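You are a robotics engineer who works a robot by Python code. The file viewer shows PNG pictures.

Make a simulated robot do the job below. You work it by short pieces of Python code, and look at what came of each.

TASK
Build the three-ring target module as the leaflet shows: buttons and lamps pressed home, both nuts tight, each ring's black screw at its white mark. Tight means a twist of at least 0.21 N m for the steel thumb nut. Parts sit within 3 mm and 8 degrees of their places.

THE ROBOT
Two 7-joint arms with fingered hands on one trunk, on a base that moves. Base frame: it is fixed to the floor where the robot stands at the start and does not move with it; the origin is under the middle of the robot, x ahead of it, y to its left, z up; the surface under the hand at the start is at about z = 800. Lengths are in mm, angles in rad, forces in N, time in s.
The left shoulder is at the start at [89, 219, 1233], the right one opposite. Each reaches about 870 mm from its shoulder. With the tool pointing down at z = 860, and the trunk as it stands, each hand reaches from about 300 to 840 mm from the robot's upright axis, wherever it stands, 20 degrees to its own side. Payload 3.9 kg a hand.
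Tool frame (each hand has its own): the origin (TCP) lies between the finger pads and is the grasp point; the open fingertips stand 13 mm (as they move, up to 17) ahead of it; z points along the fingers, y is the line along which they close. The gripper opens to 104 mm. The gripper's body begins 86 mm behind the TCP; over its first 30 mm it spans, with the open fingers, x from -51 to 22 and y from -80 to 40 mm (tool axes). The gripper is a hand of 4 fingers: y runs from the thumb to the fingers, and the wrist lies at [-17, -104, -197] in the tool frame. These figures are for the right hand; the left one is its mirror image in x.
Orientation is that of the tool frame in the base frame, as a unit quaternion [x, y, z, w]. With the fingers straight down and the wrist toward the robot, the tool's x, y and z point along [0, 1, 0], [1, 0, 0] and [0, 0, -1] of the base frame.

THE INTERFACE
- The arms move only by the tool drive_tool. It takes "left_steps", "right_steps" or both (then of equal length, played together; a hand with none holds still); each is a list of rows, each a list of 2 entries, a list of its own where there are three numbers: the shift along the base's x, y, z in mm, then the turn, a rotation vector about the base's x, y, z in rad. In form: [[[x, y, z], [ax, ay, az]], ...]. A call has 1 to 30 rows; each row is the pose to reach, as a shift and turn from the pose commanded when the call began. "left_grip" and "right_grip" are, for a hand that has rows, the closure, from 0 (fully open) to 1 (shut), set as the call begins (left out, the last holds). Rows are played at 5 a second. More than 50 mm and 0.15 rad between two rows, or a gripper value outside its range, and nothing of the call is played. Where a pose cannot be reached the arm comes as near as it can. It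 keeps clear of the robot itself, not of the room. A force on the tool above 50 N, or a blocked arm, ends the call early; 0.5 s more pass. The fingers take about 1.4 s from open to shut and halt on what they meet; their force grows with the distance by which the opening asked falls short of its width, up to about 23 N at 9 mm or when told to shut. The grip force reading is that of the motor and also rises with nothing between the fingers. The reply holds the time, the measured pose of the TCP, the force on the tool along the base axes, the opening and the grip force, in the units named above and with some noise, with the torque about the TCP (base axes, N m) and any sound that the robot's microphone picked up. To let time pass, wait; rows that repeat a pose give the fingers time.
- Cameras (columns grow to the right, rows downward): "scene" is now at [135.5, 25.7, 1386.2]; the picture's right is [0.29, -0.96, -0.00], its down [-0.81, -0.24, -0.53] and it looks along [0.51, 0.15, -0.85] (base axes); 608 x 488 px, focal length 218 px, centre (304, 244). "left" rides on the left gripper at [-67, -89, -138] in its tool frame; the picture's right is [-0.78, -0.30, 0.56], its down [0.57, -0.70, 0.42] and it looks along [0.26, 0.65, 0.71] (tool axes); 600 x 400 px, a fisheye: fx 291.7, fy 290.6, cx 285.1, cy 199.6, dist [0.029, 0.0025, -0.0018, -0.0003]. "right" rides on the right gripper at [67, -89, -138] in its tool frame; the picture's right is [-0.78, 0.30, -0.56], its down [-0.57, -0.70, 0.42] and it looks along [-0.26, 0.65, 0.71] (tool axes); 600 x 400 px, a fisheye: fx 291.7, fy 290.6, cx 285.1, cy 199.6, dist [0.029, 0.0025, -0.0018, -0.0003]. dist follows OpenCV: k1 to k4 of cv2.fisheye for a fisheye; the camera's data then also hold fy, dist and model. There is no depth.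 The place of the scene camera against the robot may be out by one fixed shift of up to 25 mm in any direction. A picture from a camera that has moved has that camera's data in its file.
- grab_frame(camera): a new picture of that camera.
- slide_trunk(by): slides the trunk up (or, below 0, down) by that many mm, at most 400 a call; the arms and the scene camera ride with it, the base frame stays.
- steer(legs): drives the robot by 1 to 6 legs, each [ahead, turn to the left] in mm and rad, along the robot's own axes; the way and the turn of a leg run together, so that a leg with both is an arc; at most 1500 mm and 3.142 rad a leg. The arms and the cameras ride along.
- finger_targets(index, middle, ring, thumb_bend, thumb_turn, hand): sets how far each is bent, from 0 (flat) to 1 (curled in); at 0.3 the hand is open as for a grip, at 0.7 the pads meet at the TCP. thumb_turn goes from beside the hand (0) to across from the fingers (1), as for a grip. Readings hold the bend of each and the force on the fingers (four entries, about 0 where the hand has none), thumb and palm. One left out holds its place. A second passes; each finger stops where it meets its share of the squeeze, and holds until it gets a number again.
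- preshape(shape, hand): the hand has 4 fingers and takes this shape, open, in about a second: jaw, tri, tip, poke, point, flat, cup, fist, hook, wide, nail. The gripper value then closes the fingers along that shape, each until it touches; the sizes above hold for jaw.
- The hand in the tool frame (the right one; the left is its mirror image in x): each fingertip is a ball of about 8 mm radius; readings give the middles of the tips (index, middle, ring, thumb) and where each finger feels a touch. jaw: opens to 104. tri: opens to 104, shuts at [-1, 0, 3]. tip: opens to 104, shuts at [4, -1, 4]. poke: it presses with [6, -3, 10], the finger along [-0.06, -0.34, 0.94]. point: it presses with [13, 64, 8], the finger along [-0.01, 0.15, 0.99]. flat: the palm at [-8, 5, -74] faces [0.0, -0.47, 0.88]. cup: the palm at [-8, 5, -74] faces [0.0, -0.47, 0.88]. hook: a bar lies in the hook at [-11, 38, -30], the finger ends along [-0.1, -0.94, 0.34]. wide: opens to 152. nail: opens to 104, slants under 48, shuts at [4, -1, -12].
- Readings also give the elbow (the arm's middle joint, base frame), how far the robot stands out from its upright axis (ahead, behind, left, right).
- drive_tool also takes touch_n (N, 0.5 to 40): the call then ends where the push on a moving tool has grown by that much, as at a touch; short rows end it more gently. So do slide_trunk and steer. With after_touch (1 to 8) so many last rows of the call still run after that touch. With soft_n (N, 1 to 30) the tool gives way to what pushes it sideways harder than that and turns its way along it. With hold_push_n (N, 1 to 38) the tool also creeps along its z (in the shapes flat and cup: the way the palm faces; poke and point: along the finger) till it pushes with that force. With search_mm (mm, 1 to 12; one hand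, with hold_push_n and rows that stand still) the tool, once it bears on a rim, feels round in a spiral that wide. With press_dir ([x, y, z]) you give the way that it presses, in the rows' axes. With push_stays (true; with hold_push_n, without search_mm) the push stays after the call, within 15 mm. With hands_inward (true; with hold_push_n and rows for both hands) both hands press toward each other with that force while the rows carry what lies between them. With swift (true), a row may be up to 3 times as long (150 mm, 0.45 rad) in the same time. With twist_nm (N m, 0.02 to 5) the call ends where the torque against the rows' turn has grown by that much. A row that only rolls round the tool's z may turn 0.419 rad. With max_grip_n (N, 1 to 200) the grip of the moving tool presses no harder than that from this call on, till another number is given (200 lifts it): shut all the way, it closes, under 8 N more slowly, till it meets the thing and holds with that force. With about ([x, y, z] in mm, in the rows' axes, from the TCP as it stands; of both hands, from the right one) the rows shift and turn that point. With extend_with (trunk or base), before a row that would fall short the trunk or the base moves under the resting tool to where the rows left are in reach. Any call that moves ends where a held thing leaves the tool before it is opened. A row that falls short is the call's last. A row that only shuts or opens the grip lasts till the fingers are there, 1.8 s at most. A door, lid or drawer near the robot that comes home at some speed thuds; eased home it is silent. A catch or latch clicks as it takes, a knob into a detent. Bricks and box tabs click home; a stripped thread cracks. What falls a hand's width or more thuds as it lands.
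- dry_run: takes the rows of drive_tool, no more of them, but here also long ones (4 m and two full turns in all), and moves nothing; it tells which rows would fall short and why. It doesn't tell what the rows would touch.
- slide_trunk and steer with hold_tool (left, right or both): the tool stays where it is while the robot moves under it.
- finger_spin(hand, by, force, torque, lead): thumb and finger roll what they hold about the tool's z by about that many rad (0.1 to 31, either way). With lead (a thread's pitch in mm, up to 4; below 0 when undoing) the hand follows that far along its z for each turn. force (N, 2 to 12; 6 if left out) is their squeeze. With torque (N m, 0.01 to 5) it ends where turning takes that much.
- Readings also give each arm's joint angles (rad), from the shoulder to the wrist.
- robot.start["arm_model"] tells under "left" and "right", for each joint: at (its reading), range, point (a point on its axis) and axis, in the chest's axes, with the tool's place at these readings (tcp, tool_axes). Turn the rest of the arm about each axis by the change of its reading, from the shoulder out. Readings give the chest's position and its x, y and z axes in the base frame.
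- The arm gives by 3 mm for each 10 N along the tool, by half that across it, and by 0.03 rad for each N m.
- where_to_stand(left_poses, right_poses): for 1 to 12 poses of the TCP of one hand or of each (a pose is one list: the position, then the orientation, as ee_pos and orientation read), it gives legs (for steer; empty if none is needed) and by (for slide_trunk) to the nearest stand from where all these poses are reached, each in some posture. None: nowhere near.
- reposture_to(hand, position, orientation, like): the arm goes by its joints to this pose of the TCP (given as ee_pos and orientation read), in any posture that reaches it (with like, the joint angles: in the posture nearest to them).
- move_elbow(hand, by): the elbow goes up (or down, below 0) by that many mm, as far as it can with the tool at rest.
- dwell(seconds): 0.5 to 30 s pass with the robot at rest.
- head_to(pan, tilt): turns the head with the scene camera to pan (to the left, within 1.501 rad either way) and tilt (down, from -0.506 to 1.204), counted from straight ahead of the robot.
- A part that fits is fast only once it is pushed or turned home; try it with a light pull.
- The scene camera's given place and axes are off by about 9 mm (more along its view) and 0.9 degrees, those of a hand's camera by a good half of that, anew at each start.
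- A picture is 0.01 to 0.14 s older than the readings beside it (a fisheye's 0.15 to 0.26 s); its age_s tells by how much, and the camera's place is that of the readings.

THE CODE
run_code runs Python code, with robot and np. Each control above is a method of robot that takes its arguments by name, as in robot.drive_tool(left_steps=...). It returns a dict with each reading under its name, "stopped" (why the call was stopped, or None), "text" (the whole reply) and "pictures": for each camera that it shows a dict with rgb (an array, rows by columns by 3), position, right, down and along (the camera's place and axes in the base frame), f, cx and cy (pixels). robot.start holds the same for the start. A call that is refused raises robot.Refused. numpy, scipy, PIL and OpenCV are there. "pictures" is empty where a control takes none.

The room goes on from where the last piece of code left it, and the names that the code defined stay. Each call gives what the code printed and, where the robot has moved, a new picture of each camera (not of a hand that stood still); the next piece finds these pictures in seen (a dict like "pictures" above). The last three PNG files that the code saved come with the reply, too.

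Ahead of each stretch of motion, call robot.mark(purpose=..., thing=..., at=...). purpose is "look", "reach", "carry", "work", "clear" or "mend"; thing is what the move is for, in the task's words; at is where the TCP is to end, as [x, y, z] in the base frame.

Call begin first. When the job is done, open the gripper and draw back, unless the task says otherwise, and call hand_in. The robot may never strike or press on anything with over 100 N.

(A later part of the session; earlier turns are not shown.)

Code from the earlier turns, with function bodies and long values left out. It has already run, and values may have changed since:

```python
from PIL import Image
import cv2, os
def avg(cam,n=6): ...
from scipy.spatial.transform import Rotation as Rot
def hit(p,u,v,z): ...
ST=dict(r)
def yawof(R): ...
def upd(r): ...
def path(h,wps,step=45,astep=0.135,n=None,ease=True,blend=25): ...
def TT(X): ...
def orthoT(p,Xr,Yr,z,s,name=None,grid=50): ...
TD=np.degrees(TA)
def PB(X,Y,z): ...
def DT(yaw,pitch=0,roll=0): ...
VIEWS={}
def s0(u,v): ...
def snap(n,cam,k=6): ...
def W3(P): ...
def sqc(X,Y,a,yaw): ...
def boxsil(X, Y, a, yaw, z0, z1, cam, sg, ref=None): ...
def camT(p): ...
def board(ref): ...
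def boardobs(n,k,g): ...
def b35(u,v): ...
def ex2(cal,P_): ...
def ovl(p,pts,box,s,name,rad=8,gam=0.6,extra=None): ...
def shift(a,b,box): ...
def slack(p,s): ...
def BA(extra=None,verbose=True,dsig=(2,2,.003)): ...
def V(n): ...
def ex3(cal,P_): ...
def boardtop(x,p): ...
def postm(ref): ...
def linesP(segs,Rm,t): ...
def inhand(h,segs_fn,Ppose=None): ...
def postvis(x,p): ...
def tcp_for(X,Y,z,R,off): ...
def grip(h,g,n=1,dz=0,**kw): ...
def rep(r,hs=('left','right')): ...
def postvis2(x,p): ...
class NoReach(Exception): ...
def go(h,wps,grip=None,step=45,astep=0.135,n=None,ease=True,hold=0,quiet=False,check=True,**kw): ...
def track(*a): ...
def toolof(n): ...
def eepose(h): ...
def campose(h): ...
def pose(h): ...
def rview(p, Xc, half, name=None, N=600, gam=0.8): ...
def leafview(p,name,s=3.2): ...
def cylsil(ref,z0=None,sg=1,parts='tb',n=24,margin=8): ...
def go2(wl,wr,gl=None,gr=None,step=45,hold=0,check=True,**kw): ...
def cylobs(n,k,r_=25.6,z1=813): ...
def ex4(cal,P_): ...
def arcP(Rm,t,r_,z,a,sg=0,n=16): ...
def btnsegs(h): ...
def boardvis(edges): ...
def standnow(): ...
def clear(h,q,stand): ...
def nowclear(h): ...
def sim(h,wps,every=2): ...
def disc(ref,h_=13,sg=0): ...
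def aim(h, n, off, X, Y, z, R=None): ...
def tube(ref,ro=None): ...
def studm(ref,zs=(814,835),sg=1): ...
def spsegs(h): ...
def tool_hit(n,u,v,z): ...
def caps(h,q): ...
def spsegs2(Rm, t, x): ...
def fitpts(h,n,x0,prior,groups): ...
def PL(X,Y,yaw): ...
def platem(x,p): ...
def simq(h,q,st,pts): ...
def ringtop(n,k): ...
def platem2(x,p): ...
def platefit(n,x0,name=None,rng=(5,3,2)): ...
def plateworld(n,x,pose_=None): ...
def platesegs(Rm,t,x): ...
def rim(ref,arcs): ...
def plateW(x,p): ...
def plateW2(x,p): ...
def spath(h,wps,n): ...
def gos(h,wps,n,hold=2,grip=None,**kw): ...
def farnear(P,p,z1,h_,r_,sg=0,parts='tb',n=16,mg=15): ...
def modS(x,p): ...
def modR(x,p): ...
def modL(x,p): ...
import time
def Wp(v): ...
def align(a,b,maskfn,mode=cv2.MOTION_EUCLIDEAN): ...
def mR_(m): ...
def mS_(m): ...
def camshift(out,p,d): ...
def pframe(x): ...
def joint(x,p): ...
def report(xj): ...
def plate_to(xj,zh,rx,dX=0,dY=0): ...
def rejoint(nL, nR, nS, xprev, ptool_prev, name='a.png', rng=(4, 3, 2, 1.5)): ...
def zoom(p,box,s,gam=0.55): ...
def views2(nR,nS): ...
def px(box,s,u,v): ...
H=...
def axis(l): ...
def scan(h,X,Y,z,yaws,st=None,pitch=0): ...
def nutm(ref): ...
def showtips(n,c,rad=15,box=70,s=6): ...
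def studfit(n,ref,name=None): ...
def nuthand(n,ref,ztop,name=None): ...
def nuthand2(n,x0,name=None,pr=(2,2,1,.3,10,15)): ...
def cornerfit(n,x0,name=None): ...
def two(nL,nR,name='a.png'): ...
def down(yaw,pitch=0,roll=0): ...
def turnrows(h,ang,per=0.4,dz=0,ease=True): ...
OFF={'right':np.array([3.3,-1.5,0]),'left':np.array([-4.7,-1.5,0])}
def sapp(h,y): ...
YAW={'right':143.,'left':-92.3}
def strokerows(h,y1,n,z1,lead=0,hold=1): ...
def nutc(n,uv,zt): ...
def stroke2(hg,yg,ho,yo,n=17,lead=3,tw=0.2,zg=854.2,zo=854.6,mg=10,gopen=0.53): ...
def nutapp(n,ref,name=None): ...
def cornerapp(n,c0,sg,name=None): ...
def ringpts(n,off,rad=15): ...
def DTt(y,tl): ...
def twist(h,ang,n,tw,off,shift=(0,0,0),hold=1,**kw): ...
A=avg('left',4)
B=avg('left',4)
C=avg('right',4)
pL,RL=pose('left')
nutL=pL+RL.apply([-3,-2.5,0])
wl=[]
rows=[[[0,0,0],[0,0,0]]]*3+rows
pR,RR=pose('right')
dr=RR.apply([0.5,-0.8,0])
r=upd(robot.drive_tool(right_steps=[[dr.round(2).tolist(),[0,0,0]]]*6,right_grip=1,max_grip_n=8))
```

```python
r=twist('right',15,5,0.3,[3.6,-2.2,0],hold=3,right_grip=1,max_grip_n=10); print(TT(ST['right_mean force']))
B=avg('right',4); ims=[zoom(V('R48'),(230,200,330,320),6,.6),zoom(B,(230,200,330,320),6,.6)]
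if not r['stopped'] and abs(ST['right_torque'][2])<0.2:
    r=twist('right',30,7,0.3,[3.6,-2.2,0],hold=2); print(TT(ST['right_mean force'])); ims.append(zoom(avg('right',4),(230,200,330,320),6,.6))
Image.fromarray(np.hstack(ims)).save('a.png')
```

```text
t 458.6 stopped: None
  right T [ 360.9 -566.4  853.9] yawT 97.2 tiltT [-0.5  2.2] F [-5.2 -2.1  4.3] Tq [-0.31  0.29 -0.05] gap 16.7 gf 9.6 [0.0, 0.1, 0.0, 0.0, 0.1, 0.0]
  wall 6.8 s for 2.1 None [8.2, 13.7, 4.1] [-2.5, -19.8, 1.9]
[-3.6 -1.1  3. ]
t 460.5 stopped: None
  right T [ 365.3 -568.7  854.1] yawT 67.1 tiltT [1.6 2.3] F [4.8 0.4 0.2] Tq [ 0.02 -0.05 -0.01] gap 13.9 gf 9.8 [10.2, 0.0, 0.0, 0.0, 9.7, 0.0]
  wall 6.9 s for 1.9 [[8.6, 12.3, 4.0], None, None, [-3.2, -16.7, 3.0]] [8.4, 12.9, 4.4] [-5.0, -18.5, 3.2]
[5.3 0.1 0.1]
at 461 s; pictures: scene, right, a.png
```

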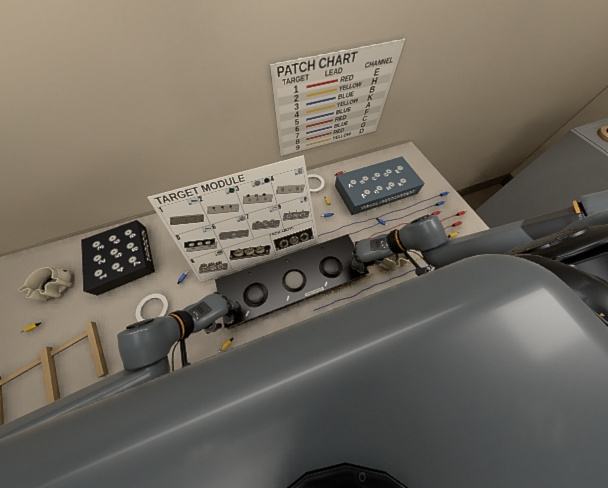

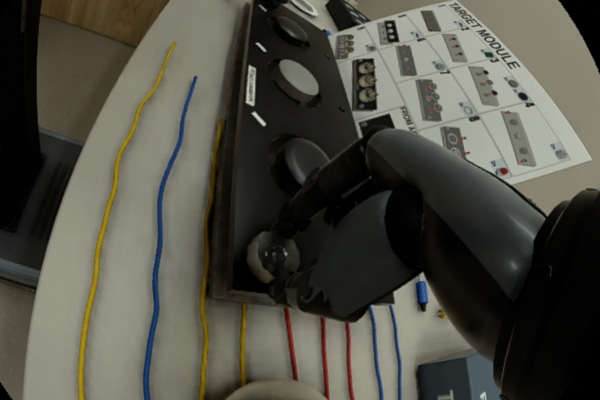

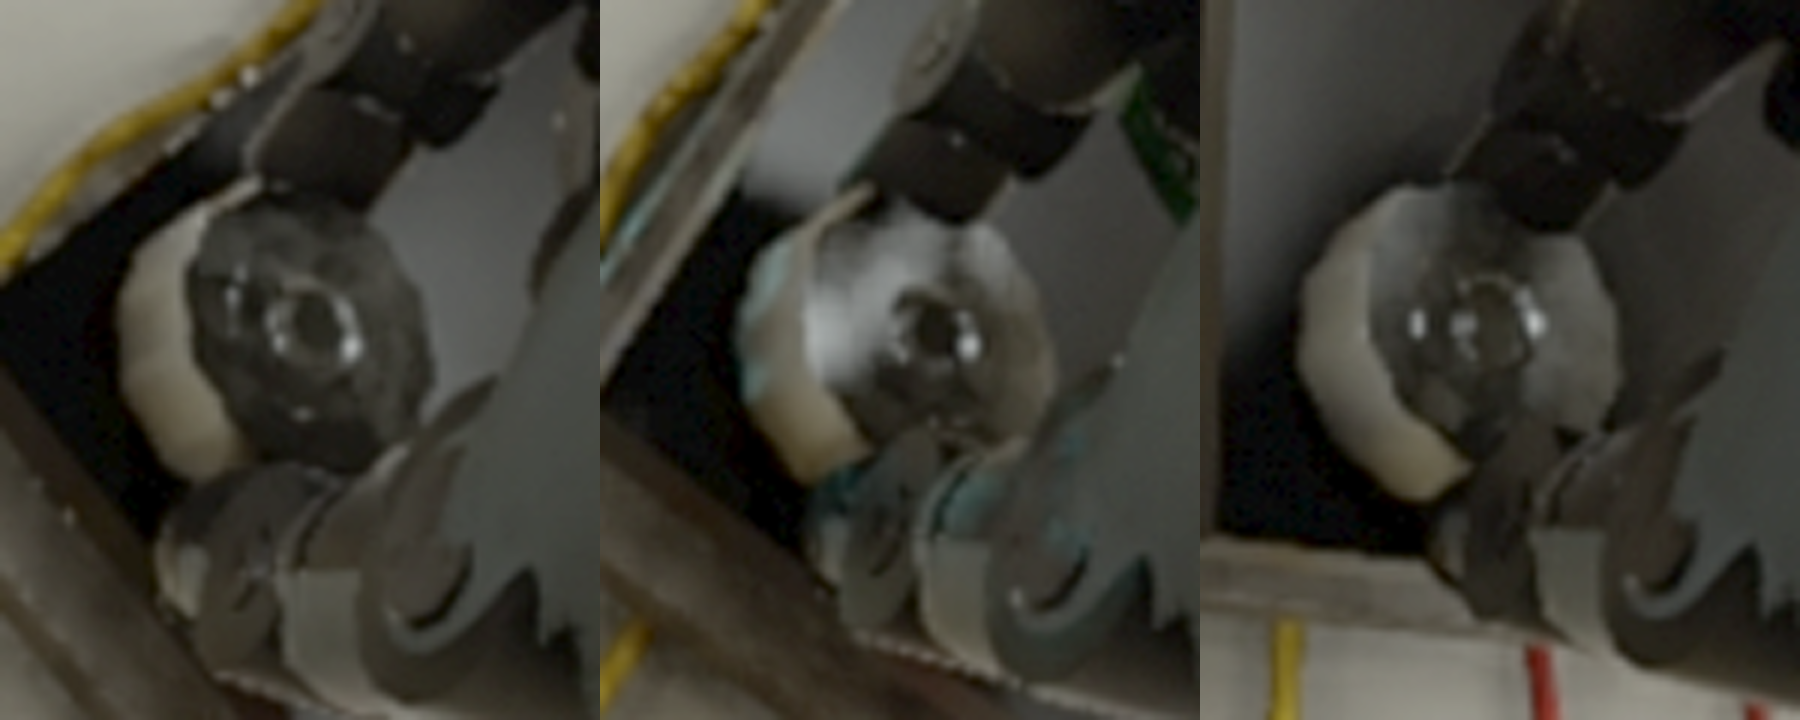

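```python
def strokerows2(h,y1,n,dz,lead=0,hold=1,c0=None,dc=(0,0)):
    # turn about the nut (tool point c0), ending upright with the nut at OFF; z relative to the commanded height
    p,R=pose(h); y0=YAW[h]; y0=y0+((yawof(R)-TD-y0+180)%360-180); c0=OFF[h] if c0 is None else np.array(c0,float)
    nut=p+R.apply(c0); E=(DT(y0).inv()*R).as_rotvec(); w=np.ones(n); w[0]=w[-1]=0.5
    s=np.r_[np.zeros(lead),np.cumsum(w)/w.sum(),np.ones(hold)]; rows=[]
    for k in s:
        y=y0+(y1-y0)*k; f=max(0,1-3*k); Rk=DT(y)*Rot.from_rotvec(E*f); dS=sapp(h,y)-sapp(h,y0)+np.array(dc)*k
        t=nut+PB(dS[0],dS[1],0)-Rk.apply(c0*f+OFF[h]*(1-f)); d=t-p; d[2]=dz*min(1,3*k)
        rows.append([d.round(2).tolist(),(Rk*R.inv()).as_rotvec().round(5).tolist()])
    return rows
def stroke3(hg,yg,ho,yo,n=19,lead=3,tw=0.25,dzg=0,dzo=0,mg=9,cg=None,co=None):
    a={hg+'_steps':strokerows2(hg,yg,n,dzg,lead,2,cg),hg+'_grip':1}
    if ho: a.update({ho+'_steps':strokerows2(ho,yo,n,dzo,lead,2,co),ho+'_grip':0.54})
    d=robot.dry_run(**{k:v for k,v in a.items() if 'steps' in k})
    if 'every row is in reach' not in d['text']: raise NoReach(d['text'])
    r=upd(robot.drive_tool(**a,twist_nm=tw,max_grip_n=mg)); rep(r)
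    for h,y in((hg,yg),(ho,yo)):
        if h: YAW[h]=y+((yawof(pose(h)[1])-TD-y+180)%360-180)
    print('  mean',TT(r[hg+'_mean force']) if r.get(hg+'_mean force') else None,ST[hg+'_fingertips'][0],ST[hg+'_fingertips'][3]); return r
YAW.update(left=-60,right=67)
r=stroke3('left',-200,'right',205,dzg=0.9,dzo=0.4,cg=[-4.5,-0.8,0],co=[5.0,-1.2,0])
snap('R49','right'); snap('L53','left')
def both(nL,nR,name): Image.fromarray(np.hstack([ovl(V(nL),[],np.array([245,190,345,310]),7,None,extra=[ringpts(nL,[-4.5,-1.5,0])]),ovl(V(nR),[],np.array([230,200,330,320]),7,None,extra=[ringpts(nR,[3.5,-1.5,0])])])).save(name)
both('L53','R49','b.png')
```

```text
t 469.5 stopped: None
  left T [ 353.2 -149.7  854.4] yawT 160.2 tiltT [-0.1 -0.1] F [ 0.9 -0.4  0.8] Tq [ 0.01 -0.03  0.12] gap 22.4 gf 8.9 [8.4, 0.0, 0.1, 0.1, 9.9, 0.0]
  right T [ 353.2 -563.6  853.9] yawT -155.0 tiltT [0.2 0. ] F [-0.3 -0.8 -0.4] Tq [0. 0. 0.] gap 47.6 gf 0.0 [0.0, 0.0, 0.0, 0.0, 0.0, 0.1]
  mean [ 0.6 -1.2  2.3] [-7.6, 16.8, 2.8] [0.1, -20.4, 3.2]
at 470 s; pictures: scene, right, left, b.png
```

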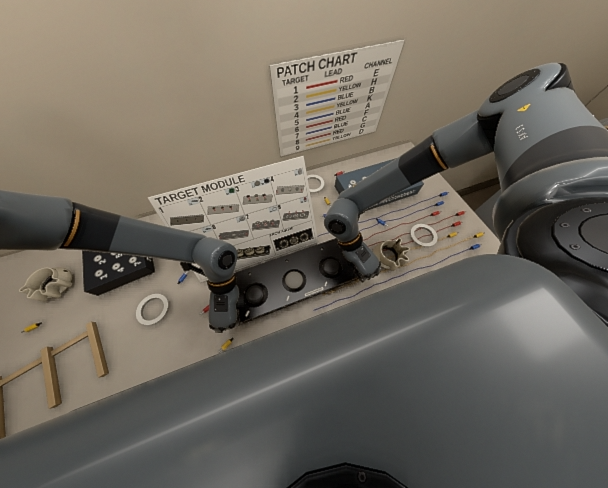

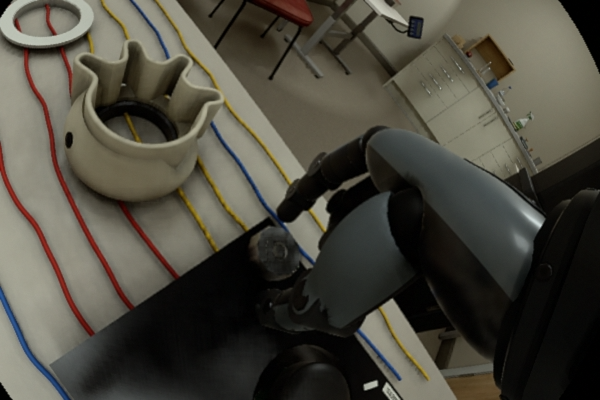

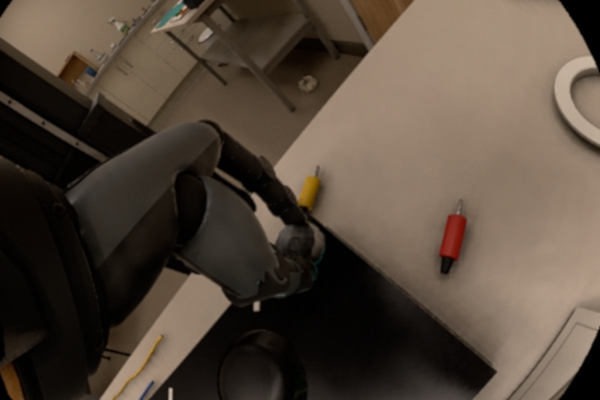

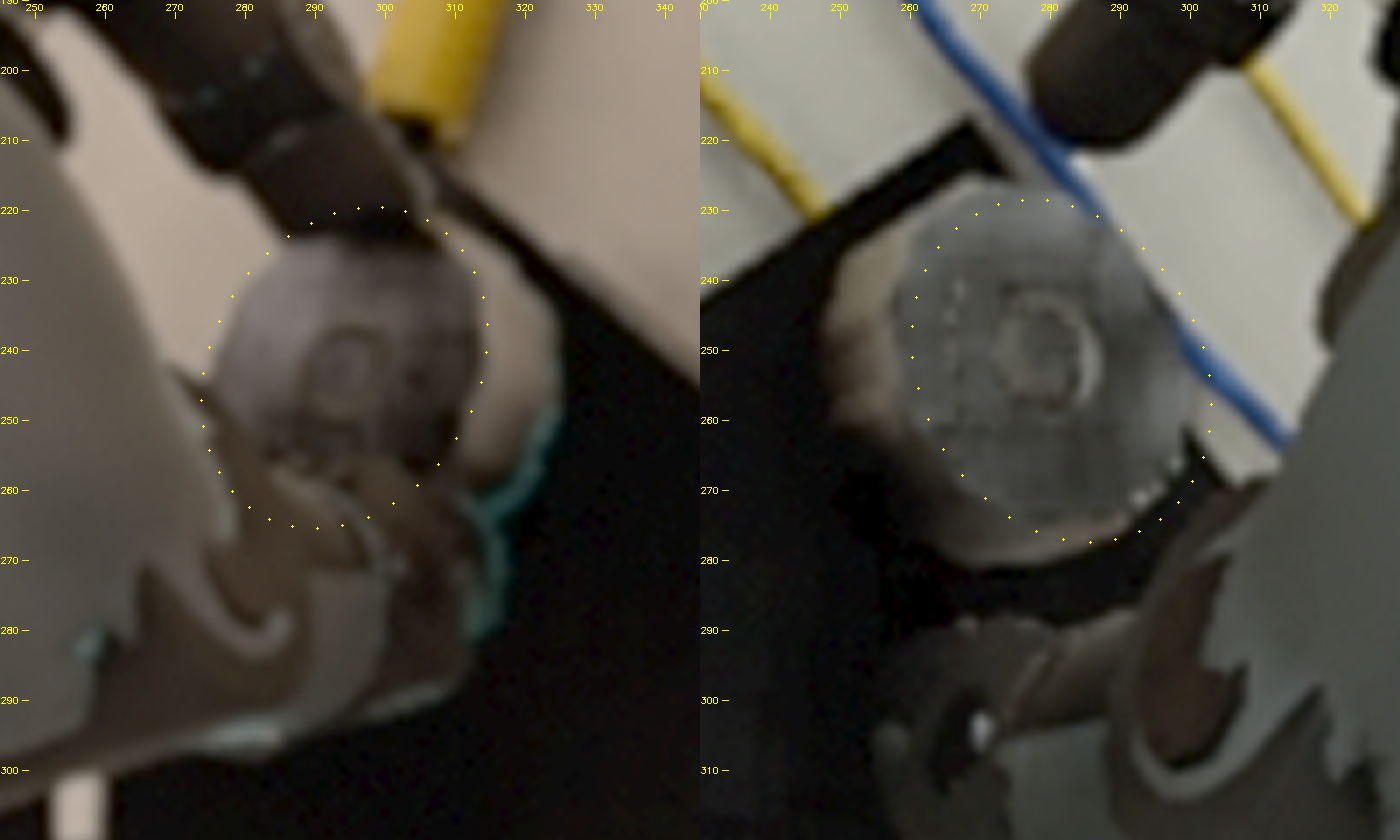

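```python
A=V('L53')
r=twist('left',15,5,0.25,[-4.3,-2,0],hold=3,shift=[0,0,0.4],left_grip=1,max_grip_n=12); print(TT(ST['left_mean force']))
r=upd(robot.dwell(seconds=0.5)); rep(r,('left',))
B=avg('left',6)
Image.fromarray(np.hstack([zoom(q,(255,195,345,305),8,.6) for q in(A,B)])).save('c.png')
```

```text
t 471.7 stopped: None
  left T [ 354.3 -145.7  854.1] yawT 145.2 tiltT [-0.1 -0.1] F [3.9 1.9 2.7] Tq [-0.03 -0.02  0.15] gap 21.1 gf 12.1 [9.2, 0.0, 0.0, 0.2, 12.6, 0.0]
  wall 4.7 s for 2.2 [[-6.7, 13.3, 3.6], None, None, [-0.5, -17.3, 3.1]] [-8.1, 16.2, 4.2] [0.1, -20.4, 3.2]
[5.4 2.5 2.5]
t 472.2 stopped: None
  left T [ 354.2 -146.7  854.9] yawT 145.1 tiltT [-0.2 -0.1] F [2.7 1.8 1. ] Tq [0.01 0.03 0.09] gap 20.6 gf 12.5 [10.8, 0.0, 0.0, 0.1, 11.6, 0.1]
at 472 s; pictures: scene, left, c.png
```

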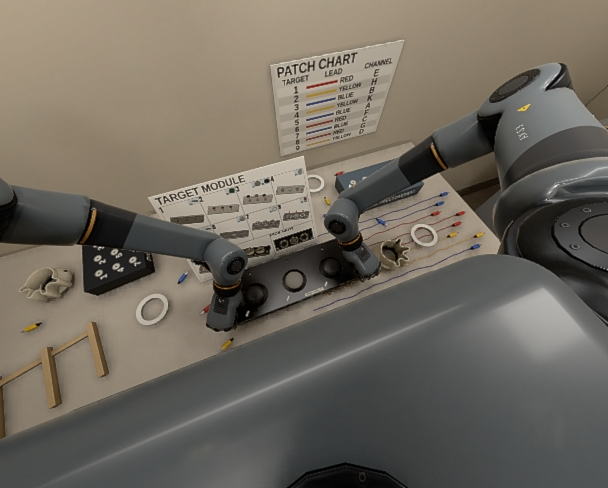

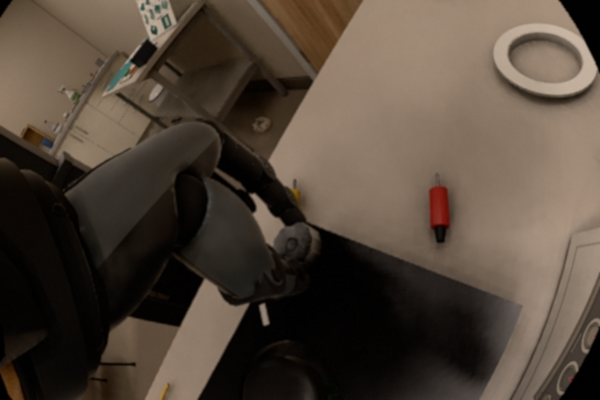

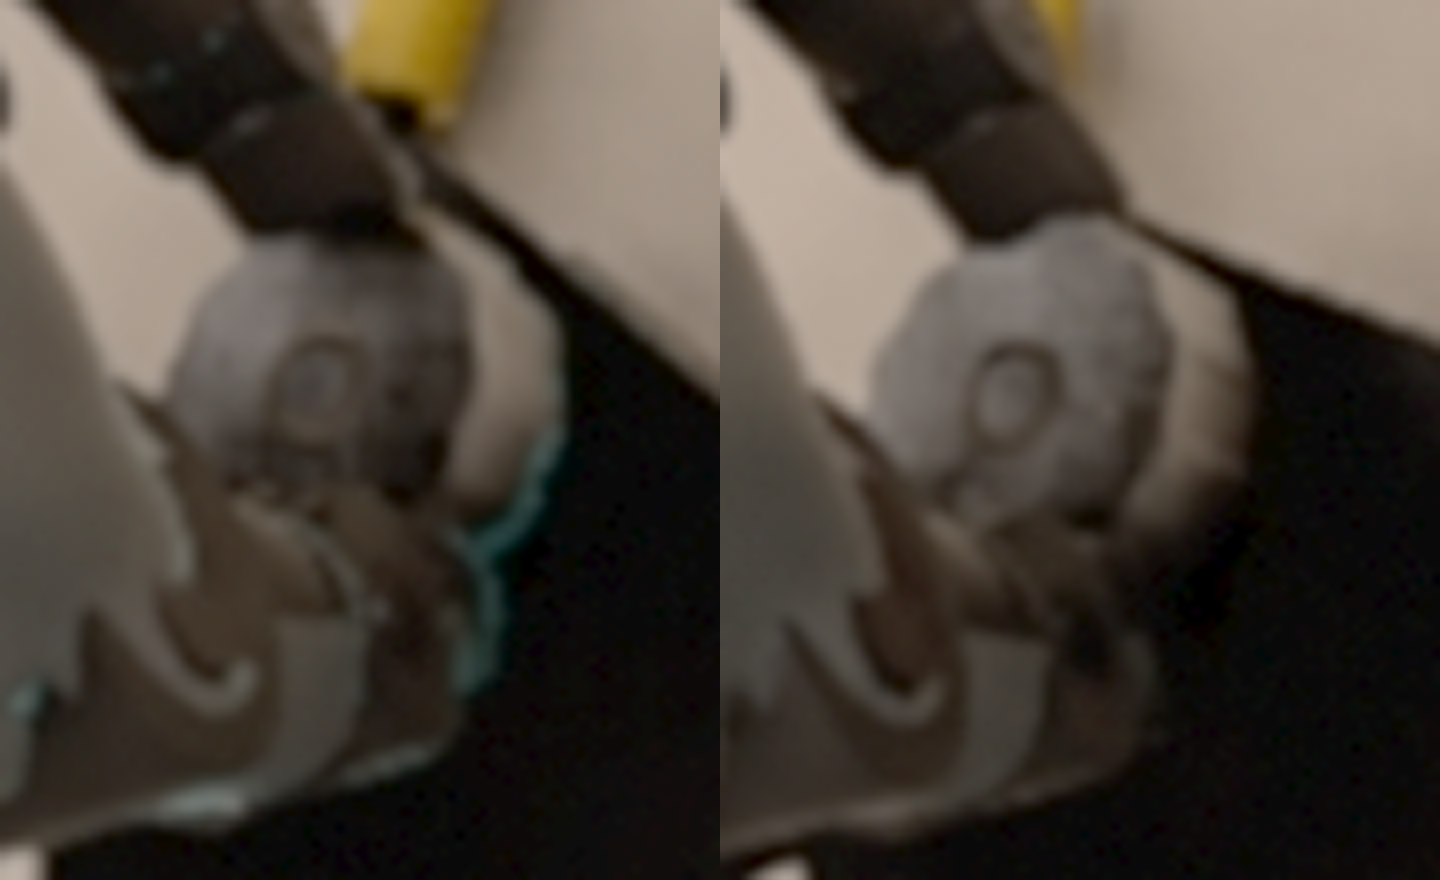

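```python
snap('L54','left',10)
def topview(n,c,z=854,s=14,half=22):
    p=dict(V(n)); p['rgb']=np.clip((p['rgb']/255.)**.55*255,0,255).astype(np.uint8)
    im=np.array(orthoT(p,(c[0]-half,c[0]+half),(c[1]-half,c[1]+half),z,s,None,grid=0)); N=im.shape[0]
    for a in range(0,360,30): cv2.line(im,(int(N/2-17*s*np.sin(np.radians(a))),int(N/2-17*s*np.cos(np.radians(a)))),(int(N/2-20*s*np.sin(np.radians(a))),int(N/2-20*s*np.cos(np.radians(a)))),(0,255,255),1)
    return im
def nutview(n,uv,z=854):
    c=H(V(n),uv,z); c2=c; print(n,c); return np.vstack([topview(n,c,z),topview(n,c,z-14)])
Image.fromarray(np.hstack([nutview('L52',(292.3,239)),nutview('L53',(294.5,243.3)),nutview('L54',(291.5,244.2))])).save('d.png')
```

```text
L52 [ 355.2 -147.5  854. ]
L53 [ 358.6 -145.3  854. ]
L54 [ 357.9 -145.8  854. ]
at 472 s; pictures: d.png
```

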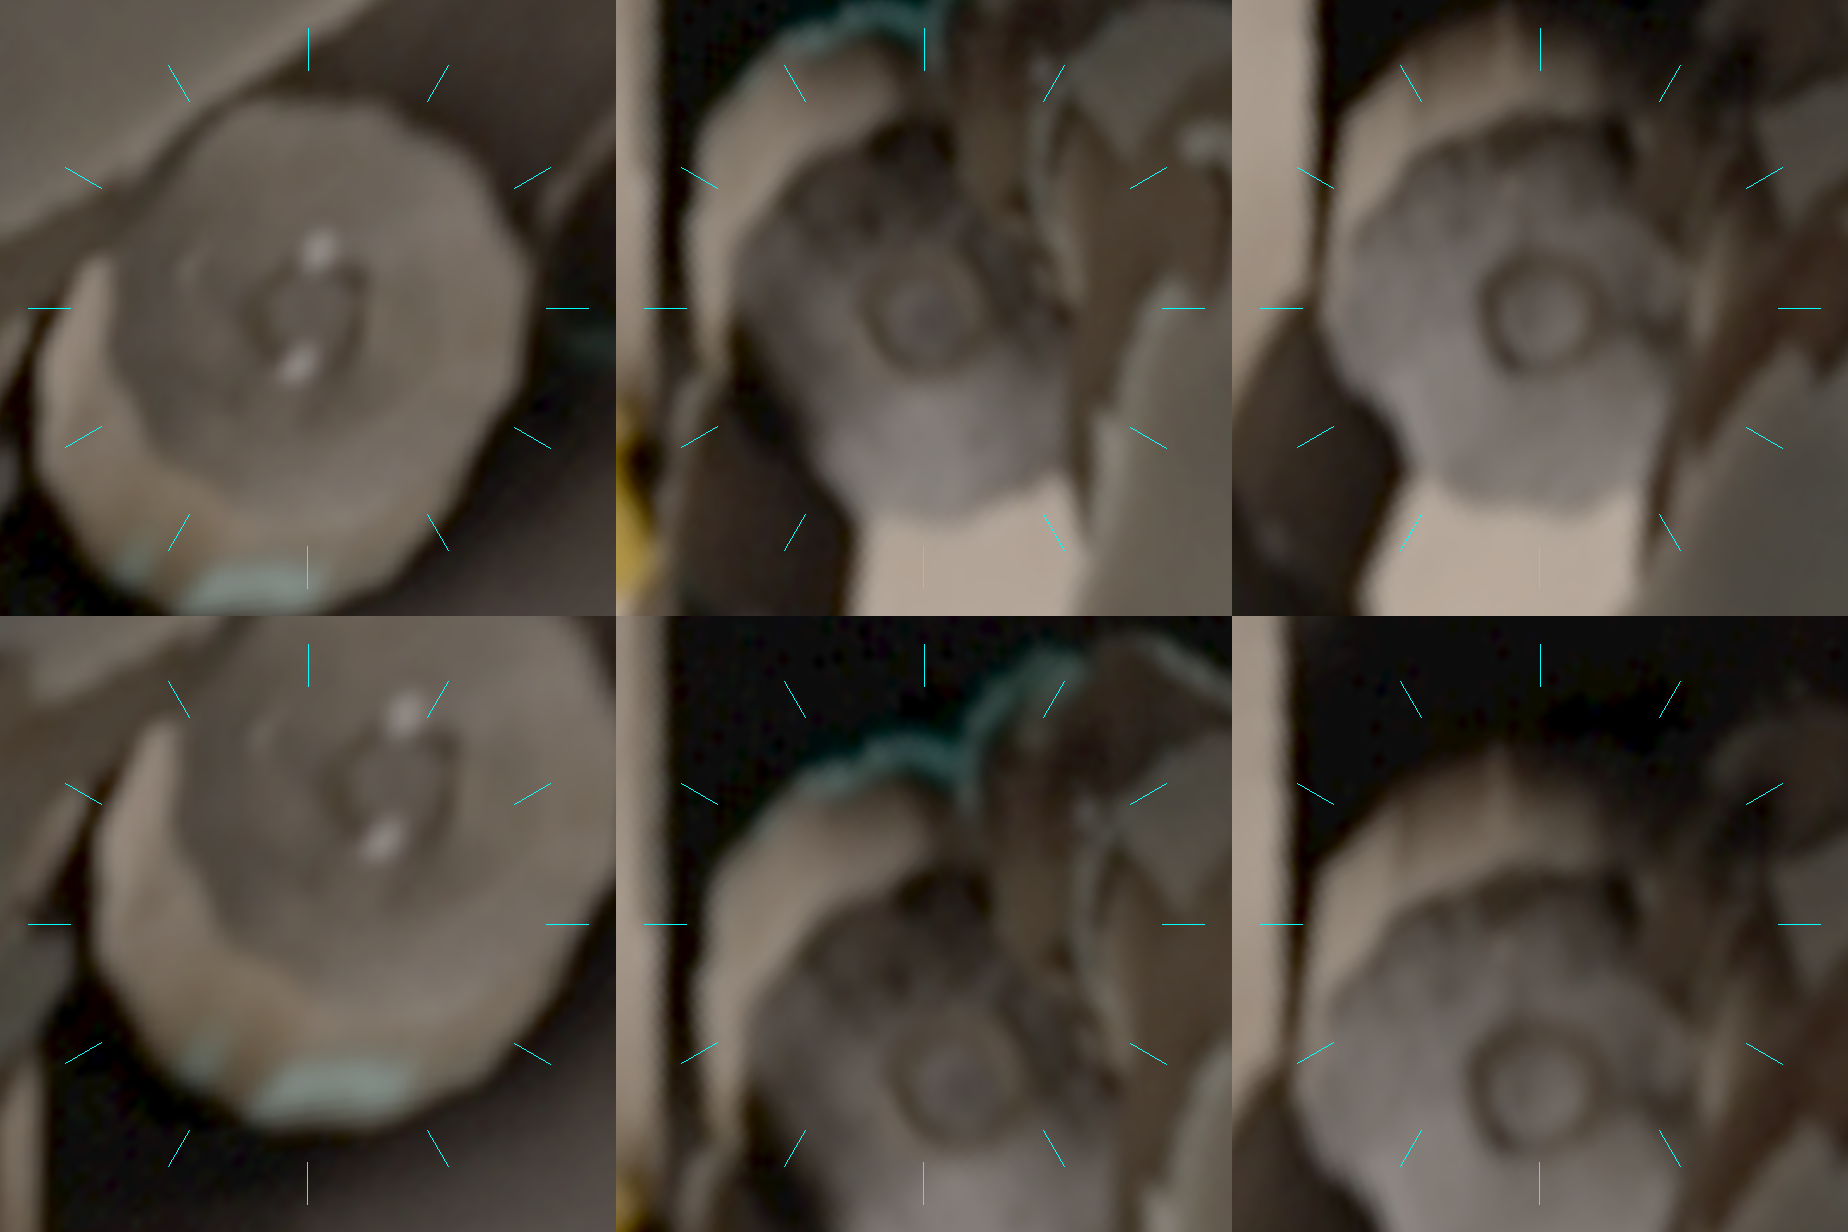

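```python
YAW['left']=-215
snap('R50','right'); oR,_=nutc('R50',(279,250),-0.3); oL,_=nutc('L54',(291.5,244.2),0.3); print(oR,oL)
p,R=pose('right'); dr=R.apply(oR-np.array([3.5,-1.5,-0.3])); dr[2]=0
G=strokerows2('right',100,15,0,3,2); G=[[(np.array(a)+dr).round(2).tolist(),b] for a,b in G]
O=strokerows2('left',-66,19,0,1,0,oL*[1,1,0]); O=[[[0,0,0],[0,0,0]]]*2+O; G=G+[G[-1]]*(len(O)-len(G))
r=upd(robot.drive_tool(right_steps=G,left_steps=O,right_grip=1,left_grip=0.54,twist_nm=0.25,max_grip_n=10)); rep(r); print(TT(ST['right_mean force']),ST['right_fingertips'])
YAW.update(left=-66,right=100)
snap('R51','right'); snap('L55','left'); both('L55','R51','e.png')
```

```text
[ 6.3 -1.7 -0.3] [-2.7 -1.9  0.3]
t 479.7 stopped: None
  left T [ 359.2 -147.2  854.6] yawT -66.3 tiltT [-0.3 -0.1] F [0.2 0.5 0.4] Tq [ 0.02 -0.01 -0.04] gap 47.7 gf 0.1 [0.0, 0.0, 0.0, 0.0, 0.1, 0.1]
  right T [ 368.2 -564.3  854.9] yawT 99.9 tiltT [-0.1  0.3] F [ 8.2  7.9 -0.5] Tq [ 0.07 -0.02  0.13] gap 17.0 gf 10.5 [11.1, 0.0, 0.0, 0.1, 12.1, 0.0]
[ 0.1  0.1 -0. ] [[8.0, 13.8, 4.0], [-11.3, -2.1, -57.5], [-30.7, -4.4, -63.6], [-3.5, -17.7, 2.3]]
at 480 s; pictures: scene, right, left, e.png
```

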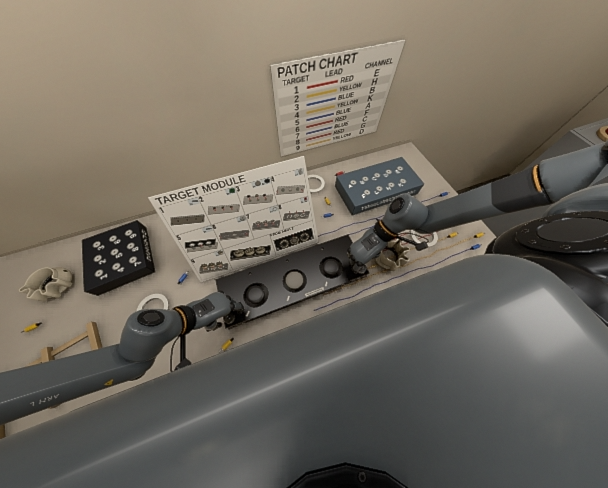

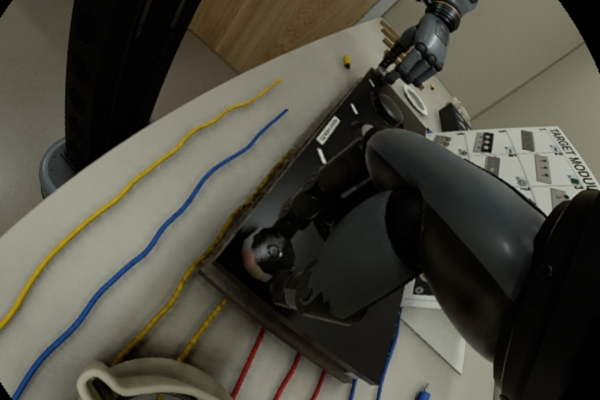

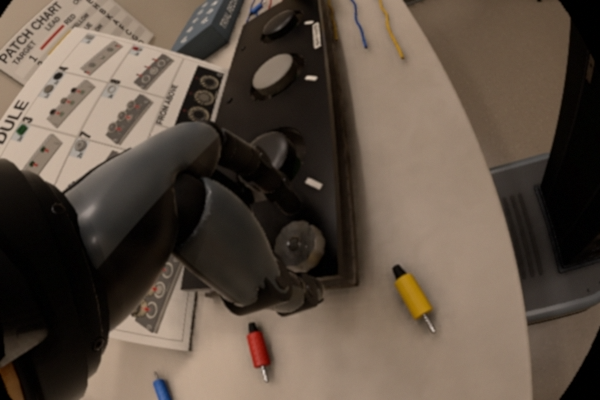

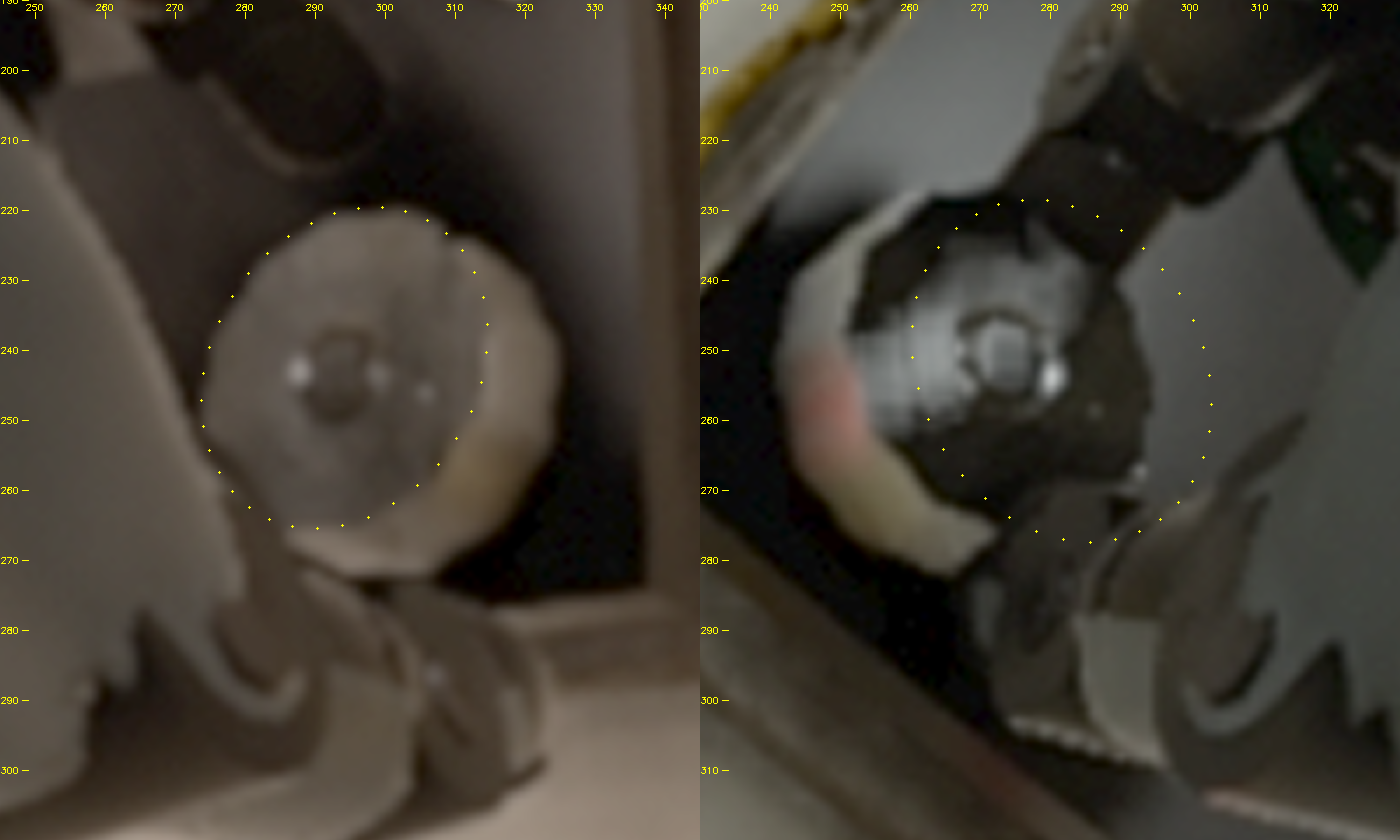

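```python
robot.mark(purpose='work',thing='thumb nuts',at=(pose('left')[0]+[0,0,18]).round().tolist())
pL,RL=pose('left'); pR,RR=pose('right')
nutL=pL+RL.apply([-4.5,-2,0]); nutR=pR+RR.apply([8.5,-1.5,0]); print(TT(nutL),TT(nutR))
Rl=DTt(-62,2); Rr=DTt(118,2)
tl=nutL-Rl.apply([0.5,-1,0]); tl[2]=873; tr=nutR-Rr.apply([-0.5,-1,0]); tr[2]=873
L_=[[[0,0,0],[0,0,0]]]*3+path('left',[(tl,Rl)],n=4,ease=False); R__=[[[0,0,0],[0,0,0]]]*3+path('right',[(tr,Rr)],n=4,ease=False)
r=upd(robot.drive_tool(left_steps=L_,right_steps=R__,right_grip=0.5)); rep(r)
r=upd(robot.preshape(shape='tri',hand='right')); r=upd(robot.preshape(shape='tri',hand='left')); rep(r)
snap('R52','right'); snap('L56','left'); two('L56','R52','f.png')
```

```text
[ 354.3 -147.1  854.6] [ 360.1 -567.2  854.9]
t 484.0 stopped: None
  left T [ 354.1 -149.1  873.2] yawT -61.9 tiltT [ 1.2 -1.5] F [-0.4 -0.4  0.7] Tq [ 0.02  0.   -0.02] gap 47.7 gf 0.1 [0.0, 0.0, 0.0, 0.0, 0.1, 0.0]
  right T [ 353.1 -567.9  870.9] yawT 118.1 tiltT [-0.9  1.4] F [-0.   0.7 -0.4] Tq [-0.    0.03  0.02] gap 52.1 gf 0.1 [0.0, 0.0, 0.1, 0.0, 0.1, 0.1]
t 485.8 stopped: None
  left T [ 354.2 -149.   873.2] yawT -61.9 tiltT [ 1.2 -1.4] F [-0.9 -1.   0.4] Tq [-0.03 -0.    0.01] gap 93.2 gf 0.0 [0.0, 0.0, 0.0, 0.0, 0.1, 0.1]
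  right T [ 353.1 -567.8  870.9] yawT 118.1 tiltT [-0.9  1.4] F [-0.5 -0.3 -0.9] Tq [ 0.01  0.02 -0.02] gap 95.7 gf 0.1 [0.1, 0.0, 0.1, 0.0, 0.1, 0.0]
at 486 s; pictures: scene, right, left, f.png
```

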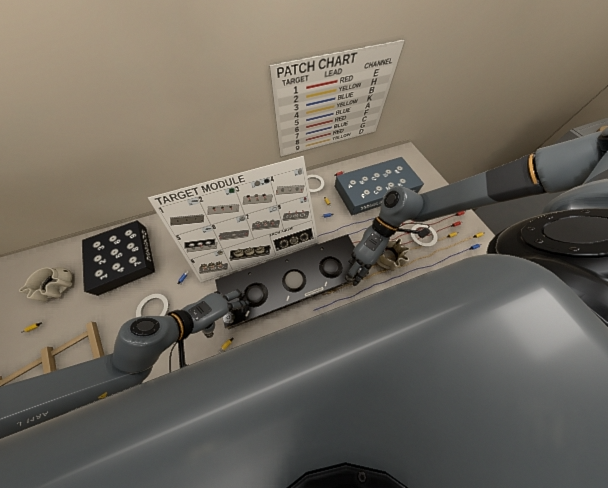

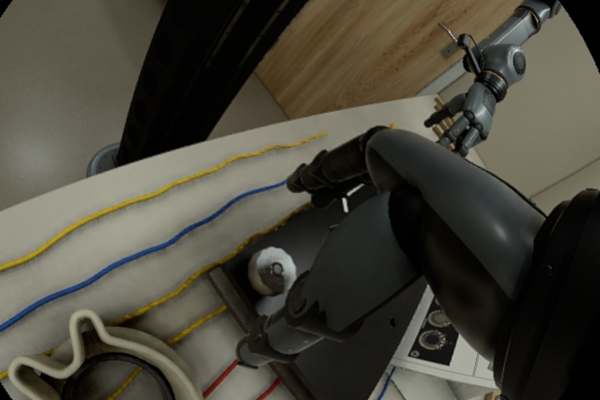

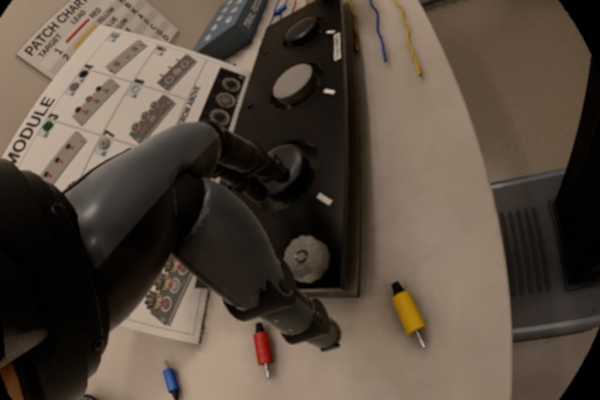

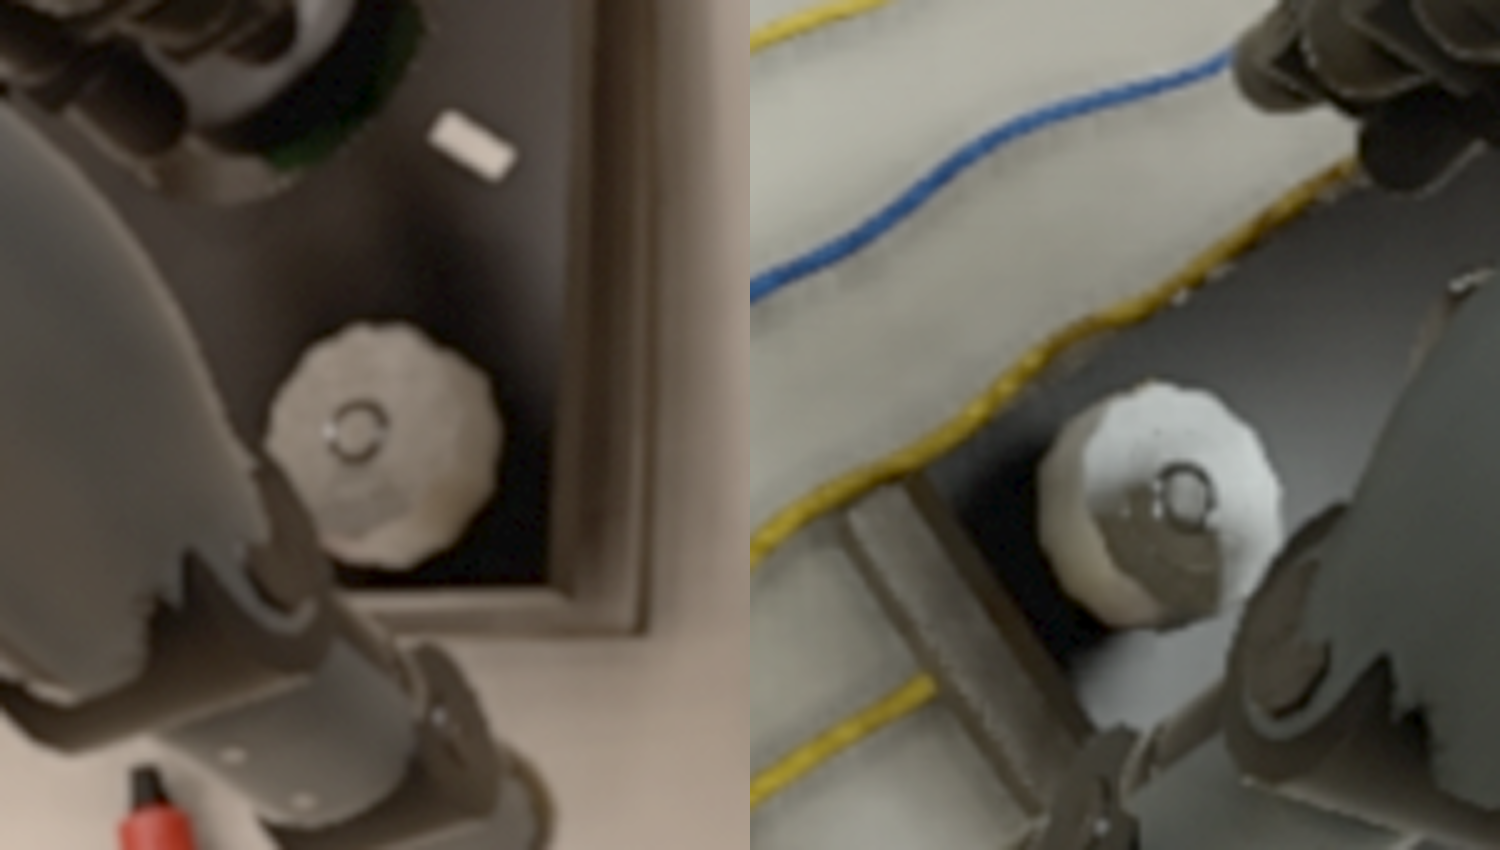

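```python
def seenT(n,uv,z):
    h=VIEWS[n]['cam']; p0,R0_=toolof(n); p,R=pose(h); X=hit(V(n),*uv,z+p0[2]-p[2]); return p+R.apply(R0_.inv().apply(X-p0))
nutL=seenT('L56',(301.0,256.0),854.3); nutR=seenT('R52',(276.6,268.7),854.3); print(TT(nutL),TT(nutR))
Rl=DTt(-62,2); Rr=DTt(116,2)
tl=nutL-Rl.apply([0.5,-1,0]); tl[2]=854; tr=nutR-Rr.apply([-0.5,-1,0]); tr[2]=854
hl=tl+[0,0,14]; hr=tr+[0,0,14]
L_=[[[0,0,0],[0,0,0]]]*1+path('left',[(hl,Rl),(tl,Rl)],n=7,ease=False); R__=[[[0,0,0],[0,0,0]]]*1+path('right',[(hr,Rr),(tr,Rr)],n=7,ease=False)
r=upd(robot.drive_tool(left_steps=L_+L_[-1:]*2,right_steps=R__+R__[-1:]*2,right_grip=0.55,left_grip=0.55)); rep(r); print(TT(r['left_mean force']),TT(r['right_mean force']),ST['left_fingertips'],ST['right_fingertips'])
snap('R53','right'); snap('L57','left')
def both3(nL,nR,name,z=0): Image.fromarray(np.hstack([ovl(V(nL),[],np.array([240,190,340,310]),7,None,extra=[ringpts(nL,[0.5,-1,z])]),ovl(V(nR),[],np.array([235,200,335,320]),7,None,extra=[ringpts(nR,[-0.5,-1,z])])])).save(name)
both3('L57','R53','g.png')
```

```text
[ 355.5 -147.   854.3] [ 358.3 -568.5  854.3]
t 491.9 stopped: None
  left T [ 356.8 -147.4  852.8] yawT -61.8 tiltT [ 1.  -1.9] F [0.1 0.3 0.6] Tq [ 0.01 -0.    0.  ] gap 45.9 gf 0.0 [0.1, 0.0, 0.0, 0.0, 0.0, 0.0]
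  right T [ 359.2 -570.2  854.8] yawT 116.4 tiltT [-0.9  1.9] F [ 0.4  0.8 -0.6] Tq [ 0.06 -0.01 -0.02] gap 46.6 gf 0.1 [0.0, 0.0, 0.0, 0.0, 0.0, 0.0]
[ 0.  -0.3 -0.4] [0.1 0.  0.1] [[-10.1, 30.9, 3.4], [10.4, 31.5, 3.7], [29.6, -7.2, -54.8], [0.6, -32.5, 3.1]] [[9.3, 31.5, 4.4], [-10.0, 30.7, 4.3], [-30.2, -6.6, -53.7], [0.4, -31.8, 3.3]]
at 492 s; pictures: scene, right, left, g.png
```

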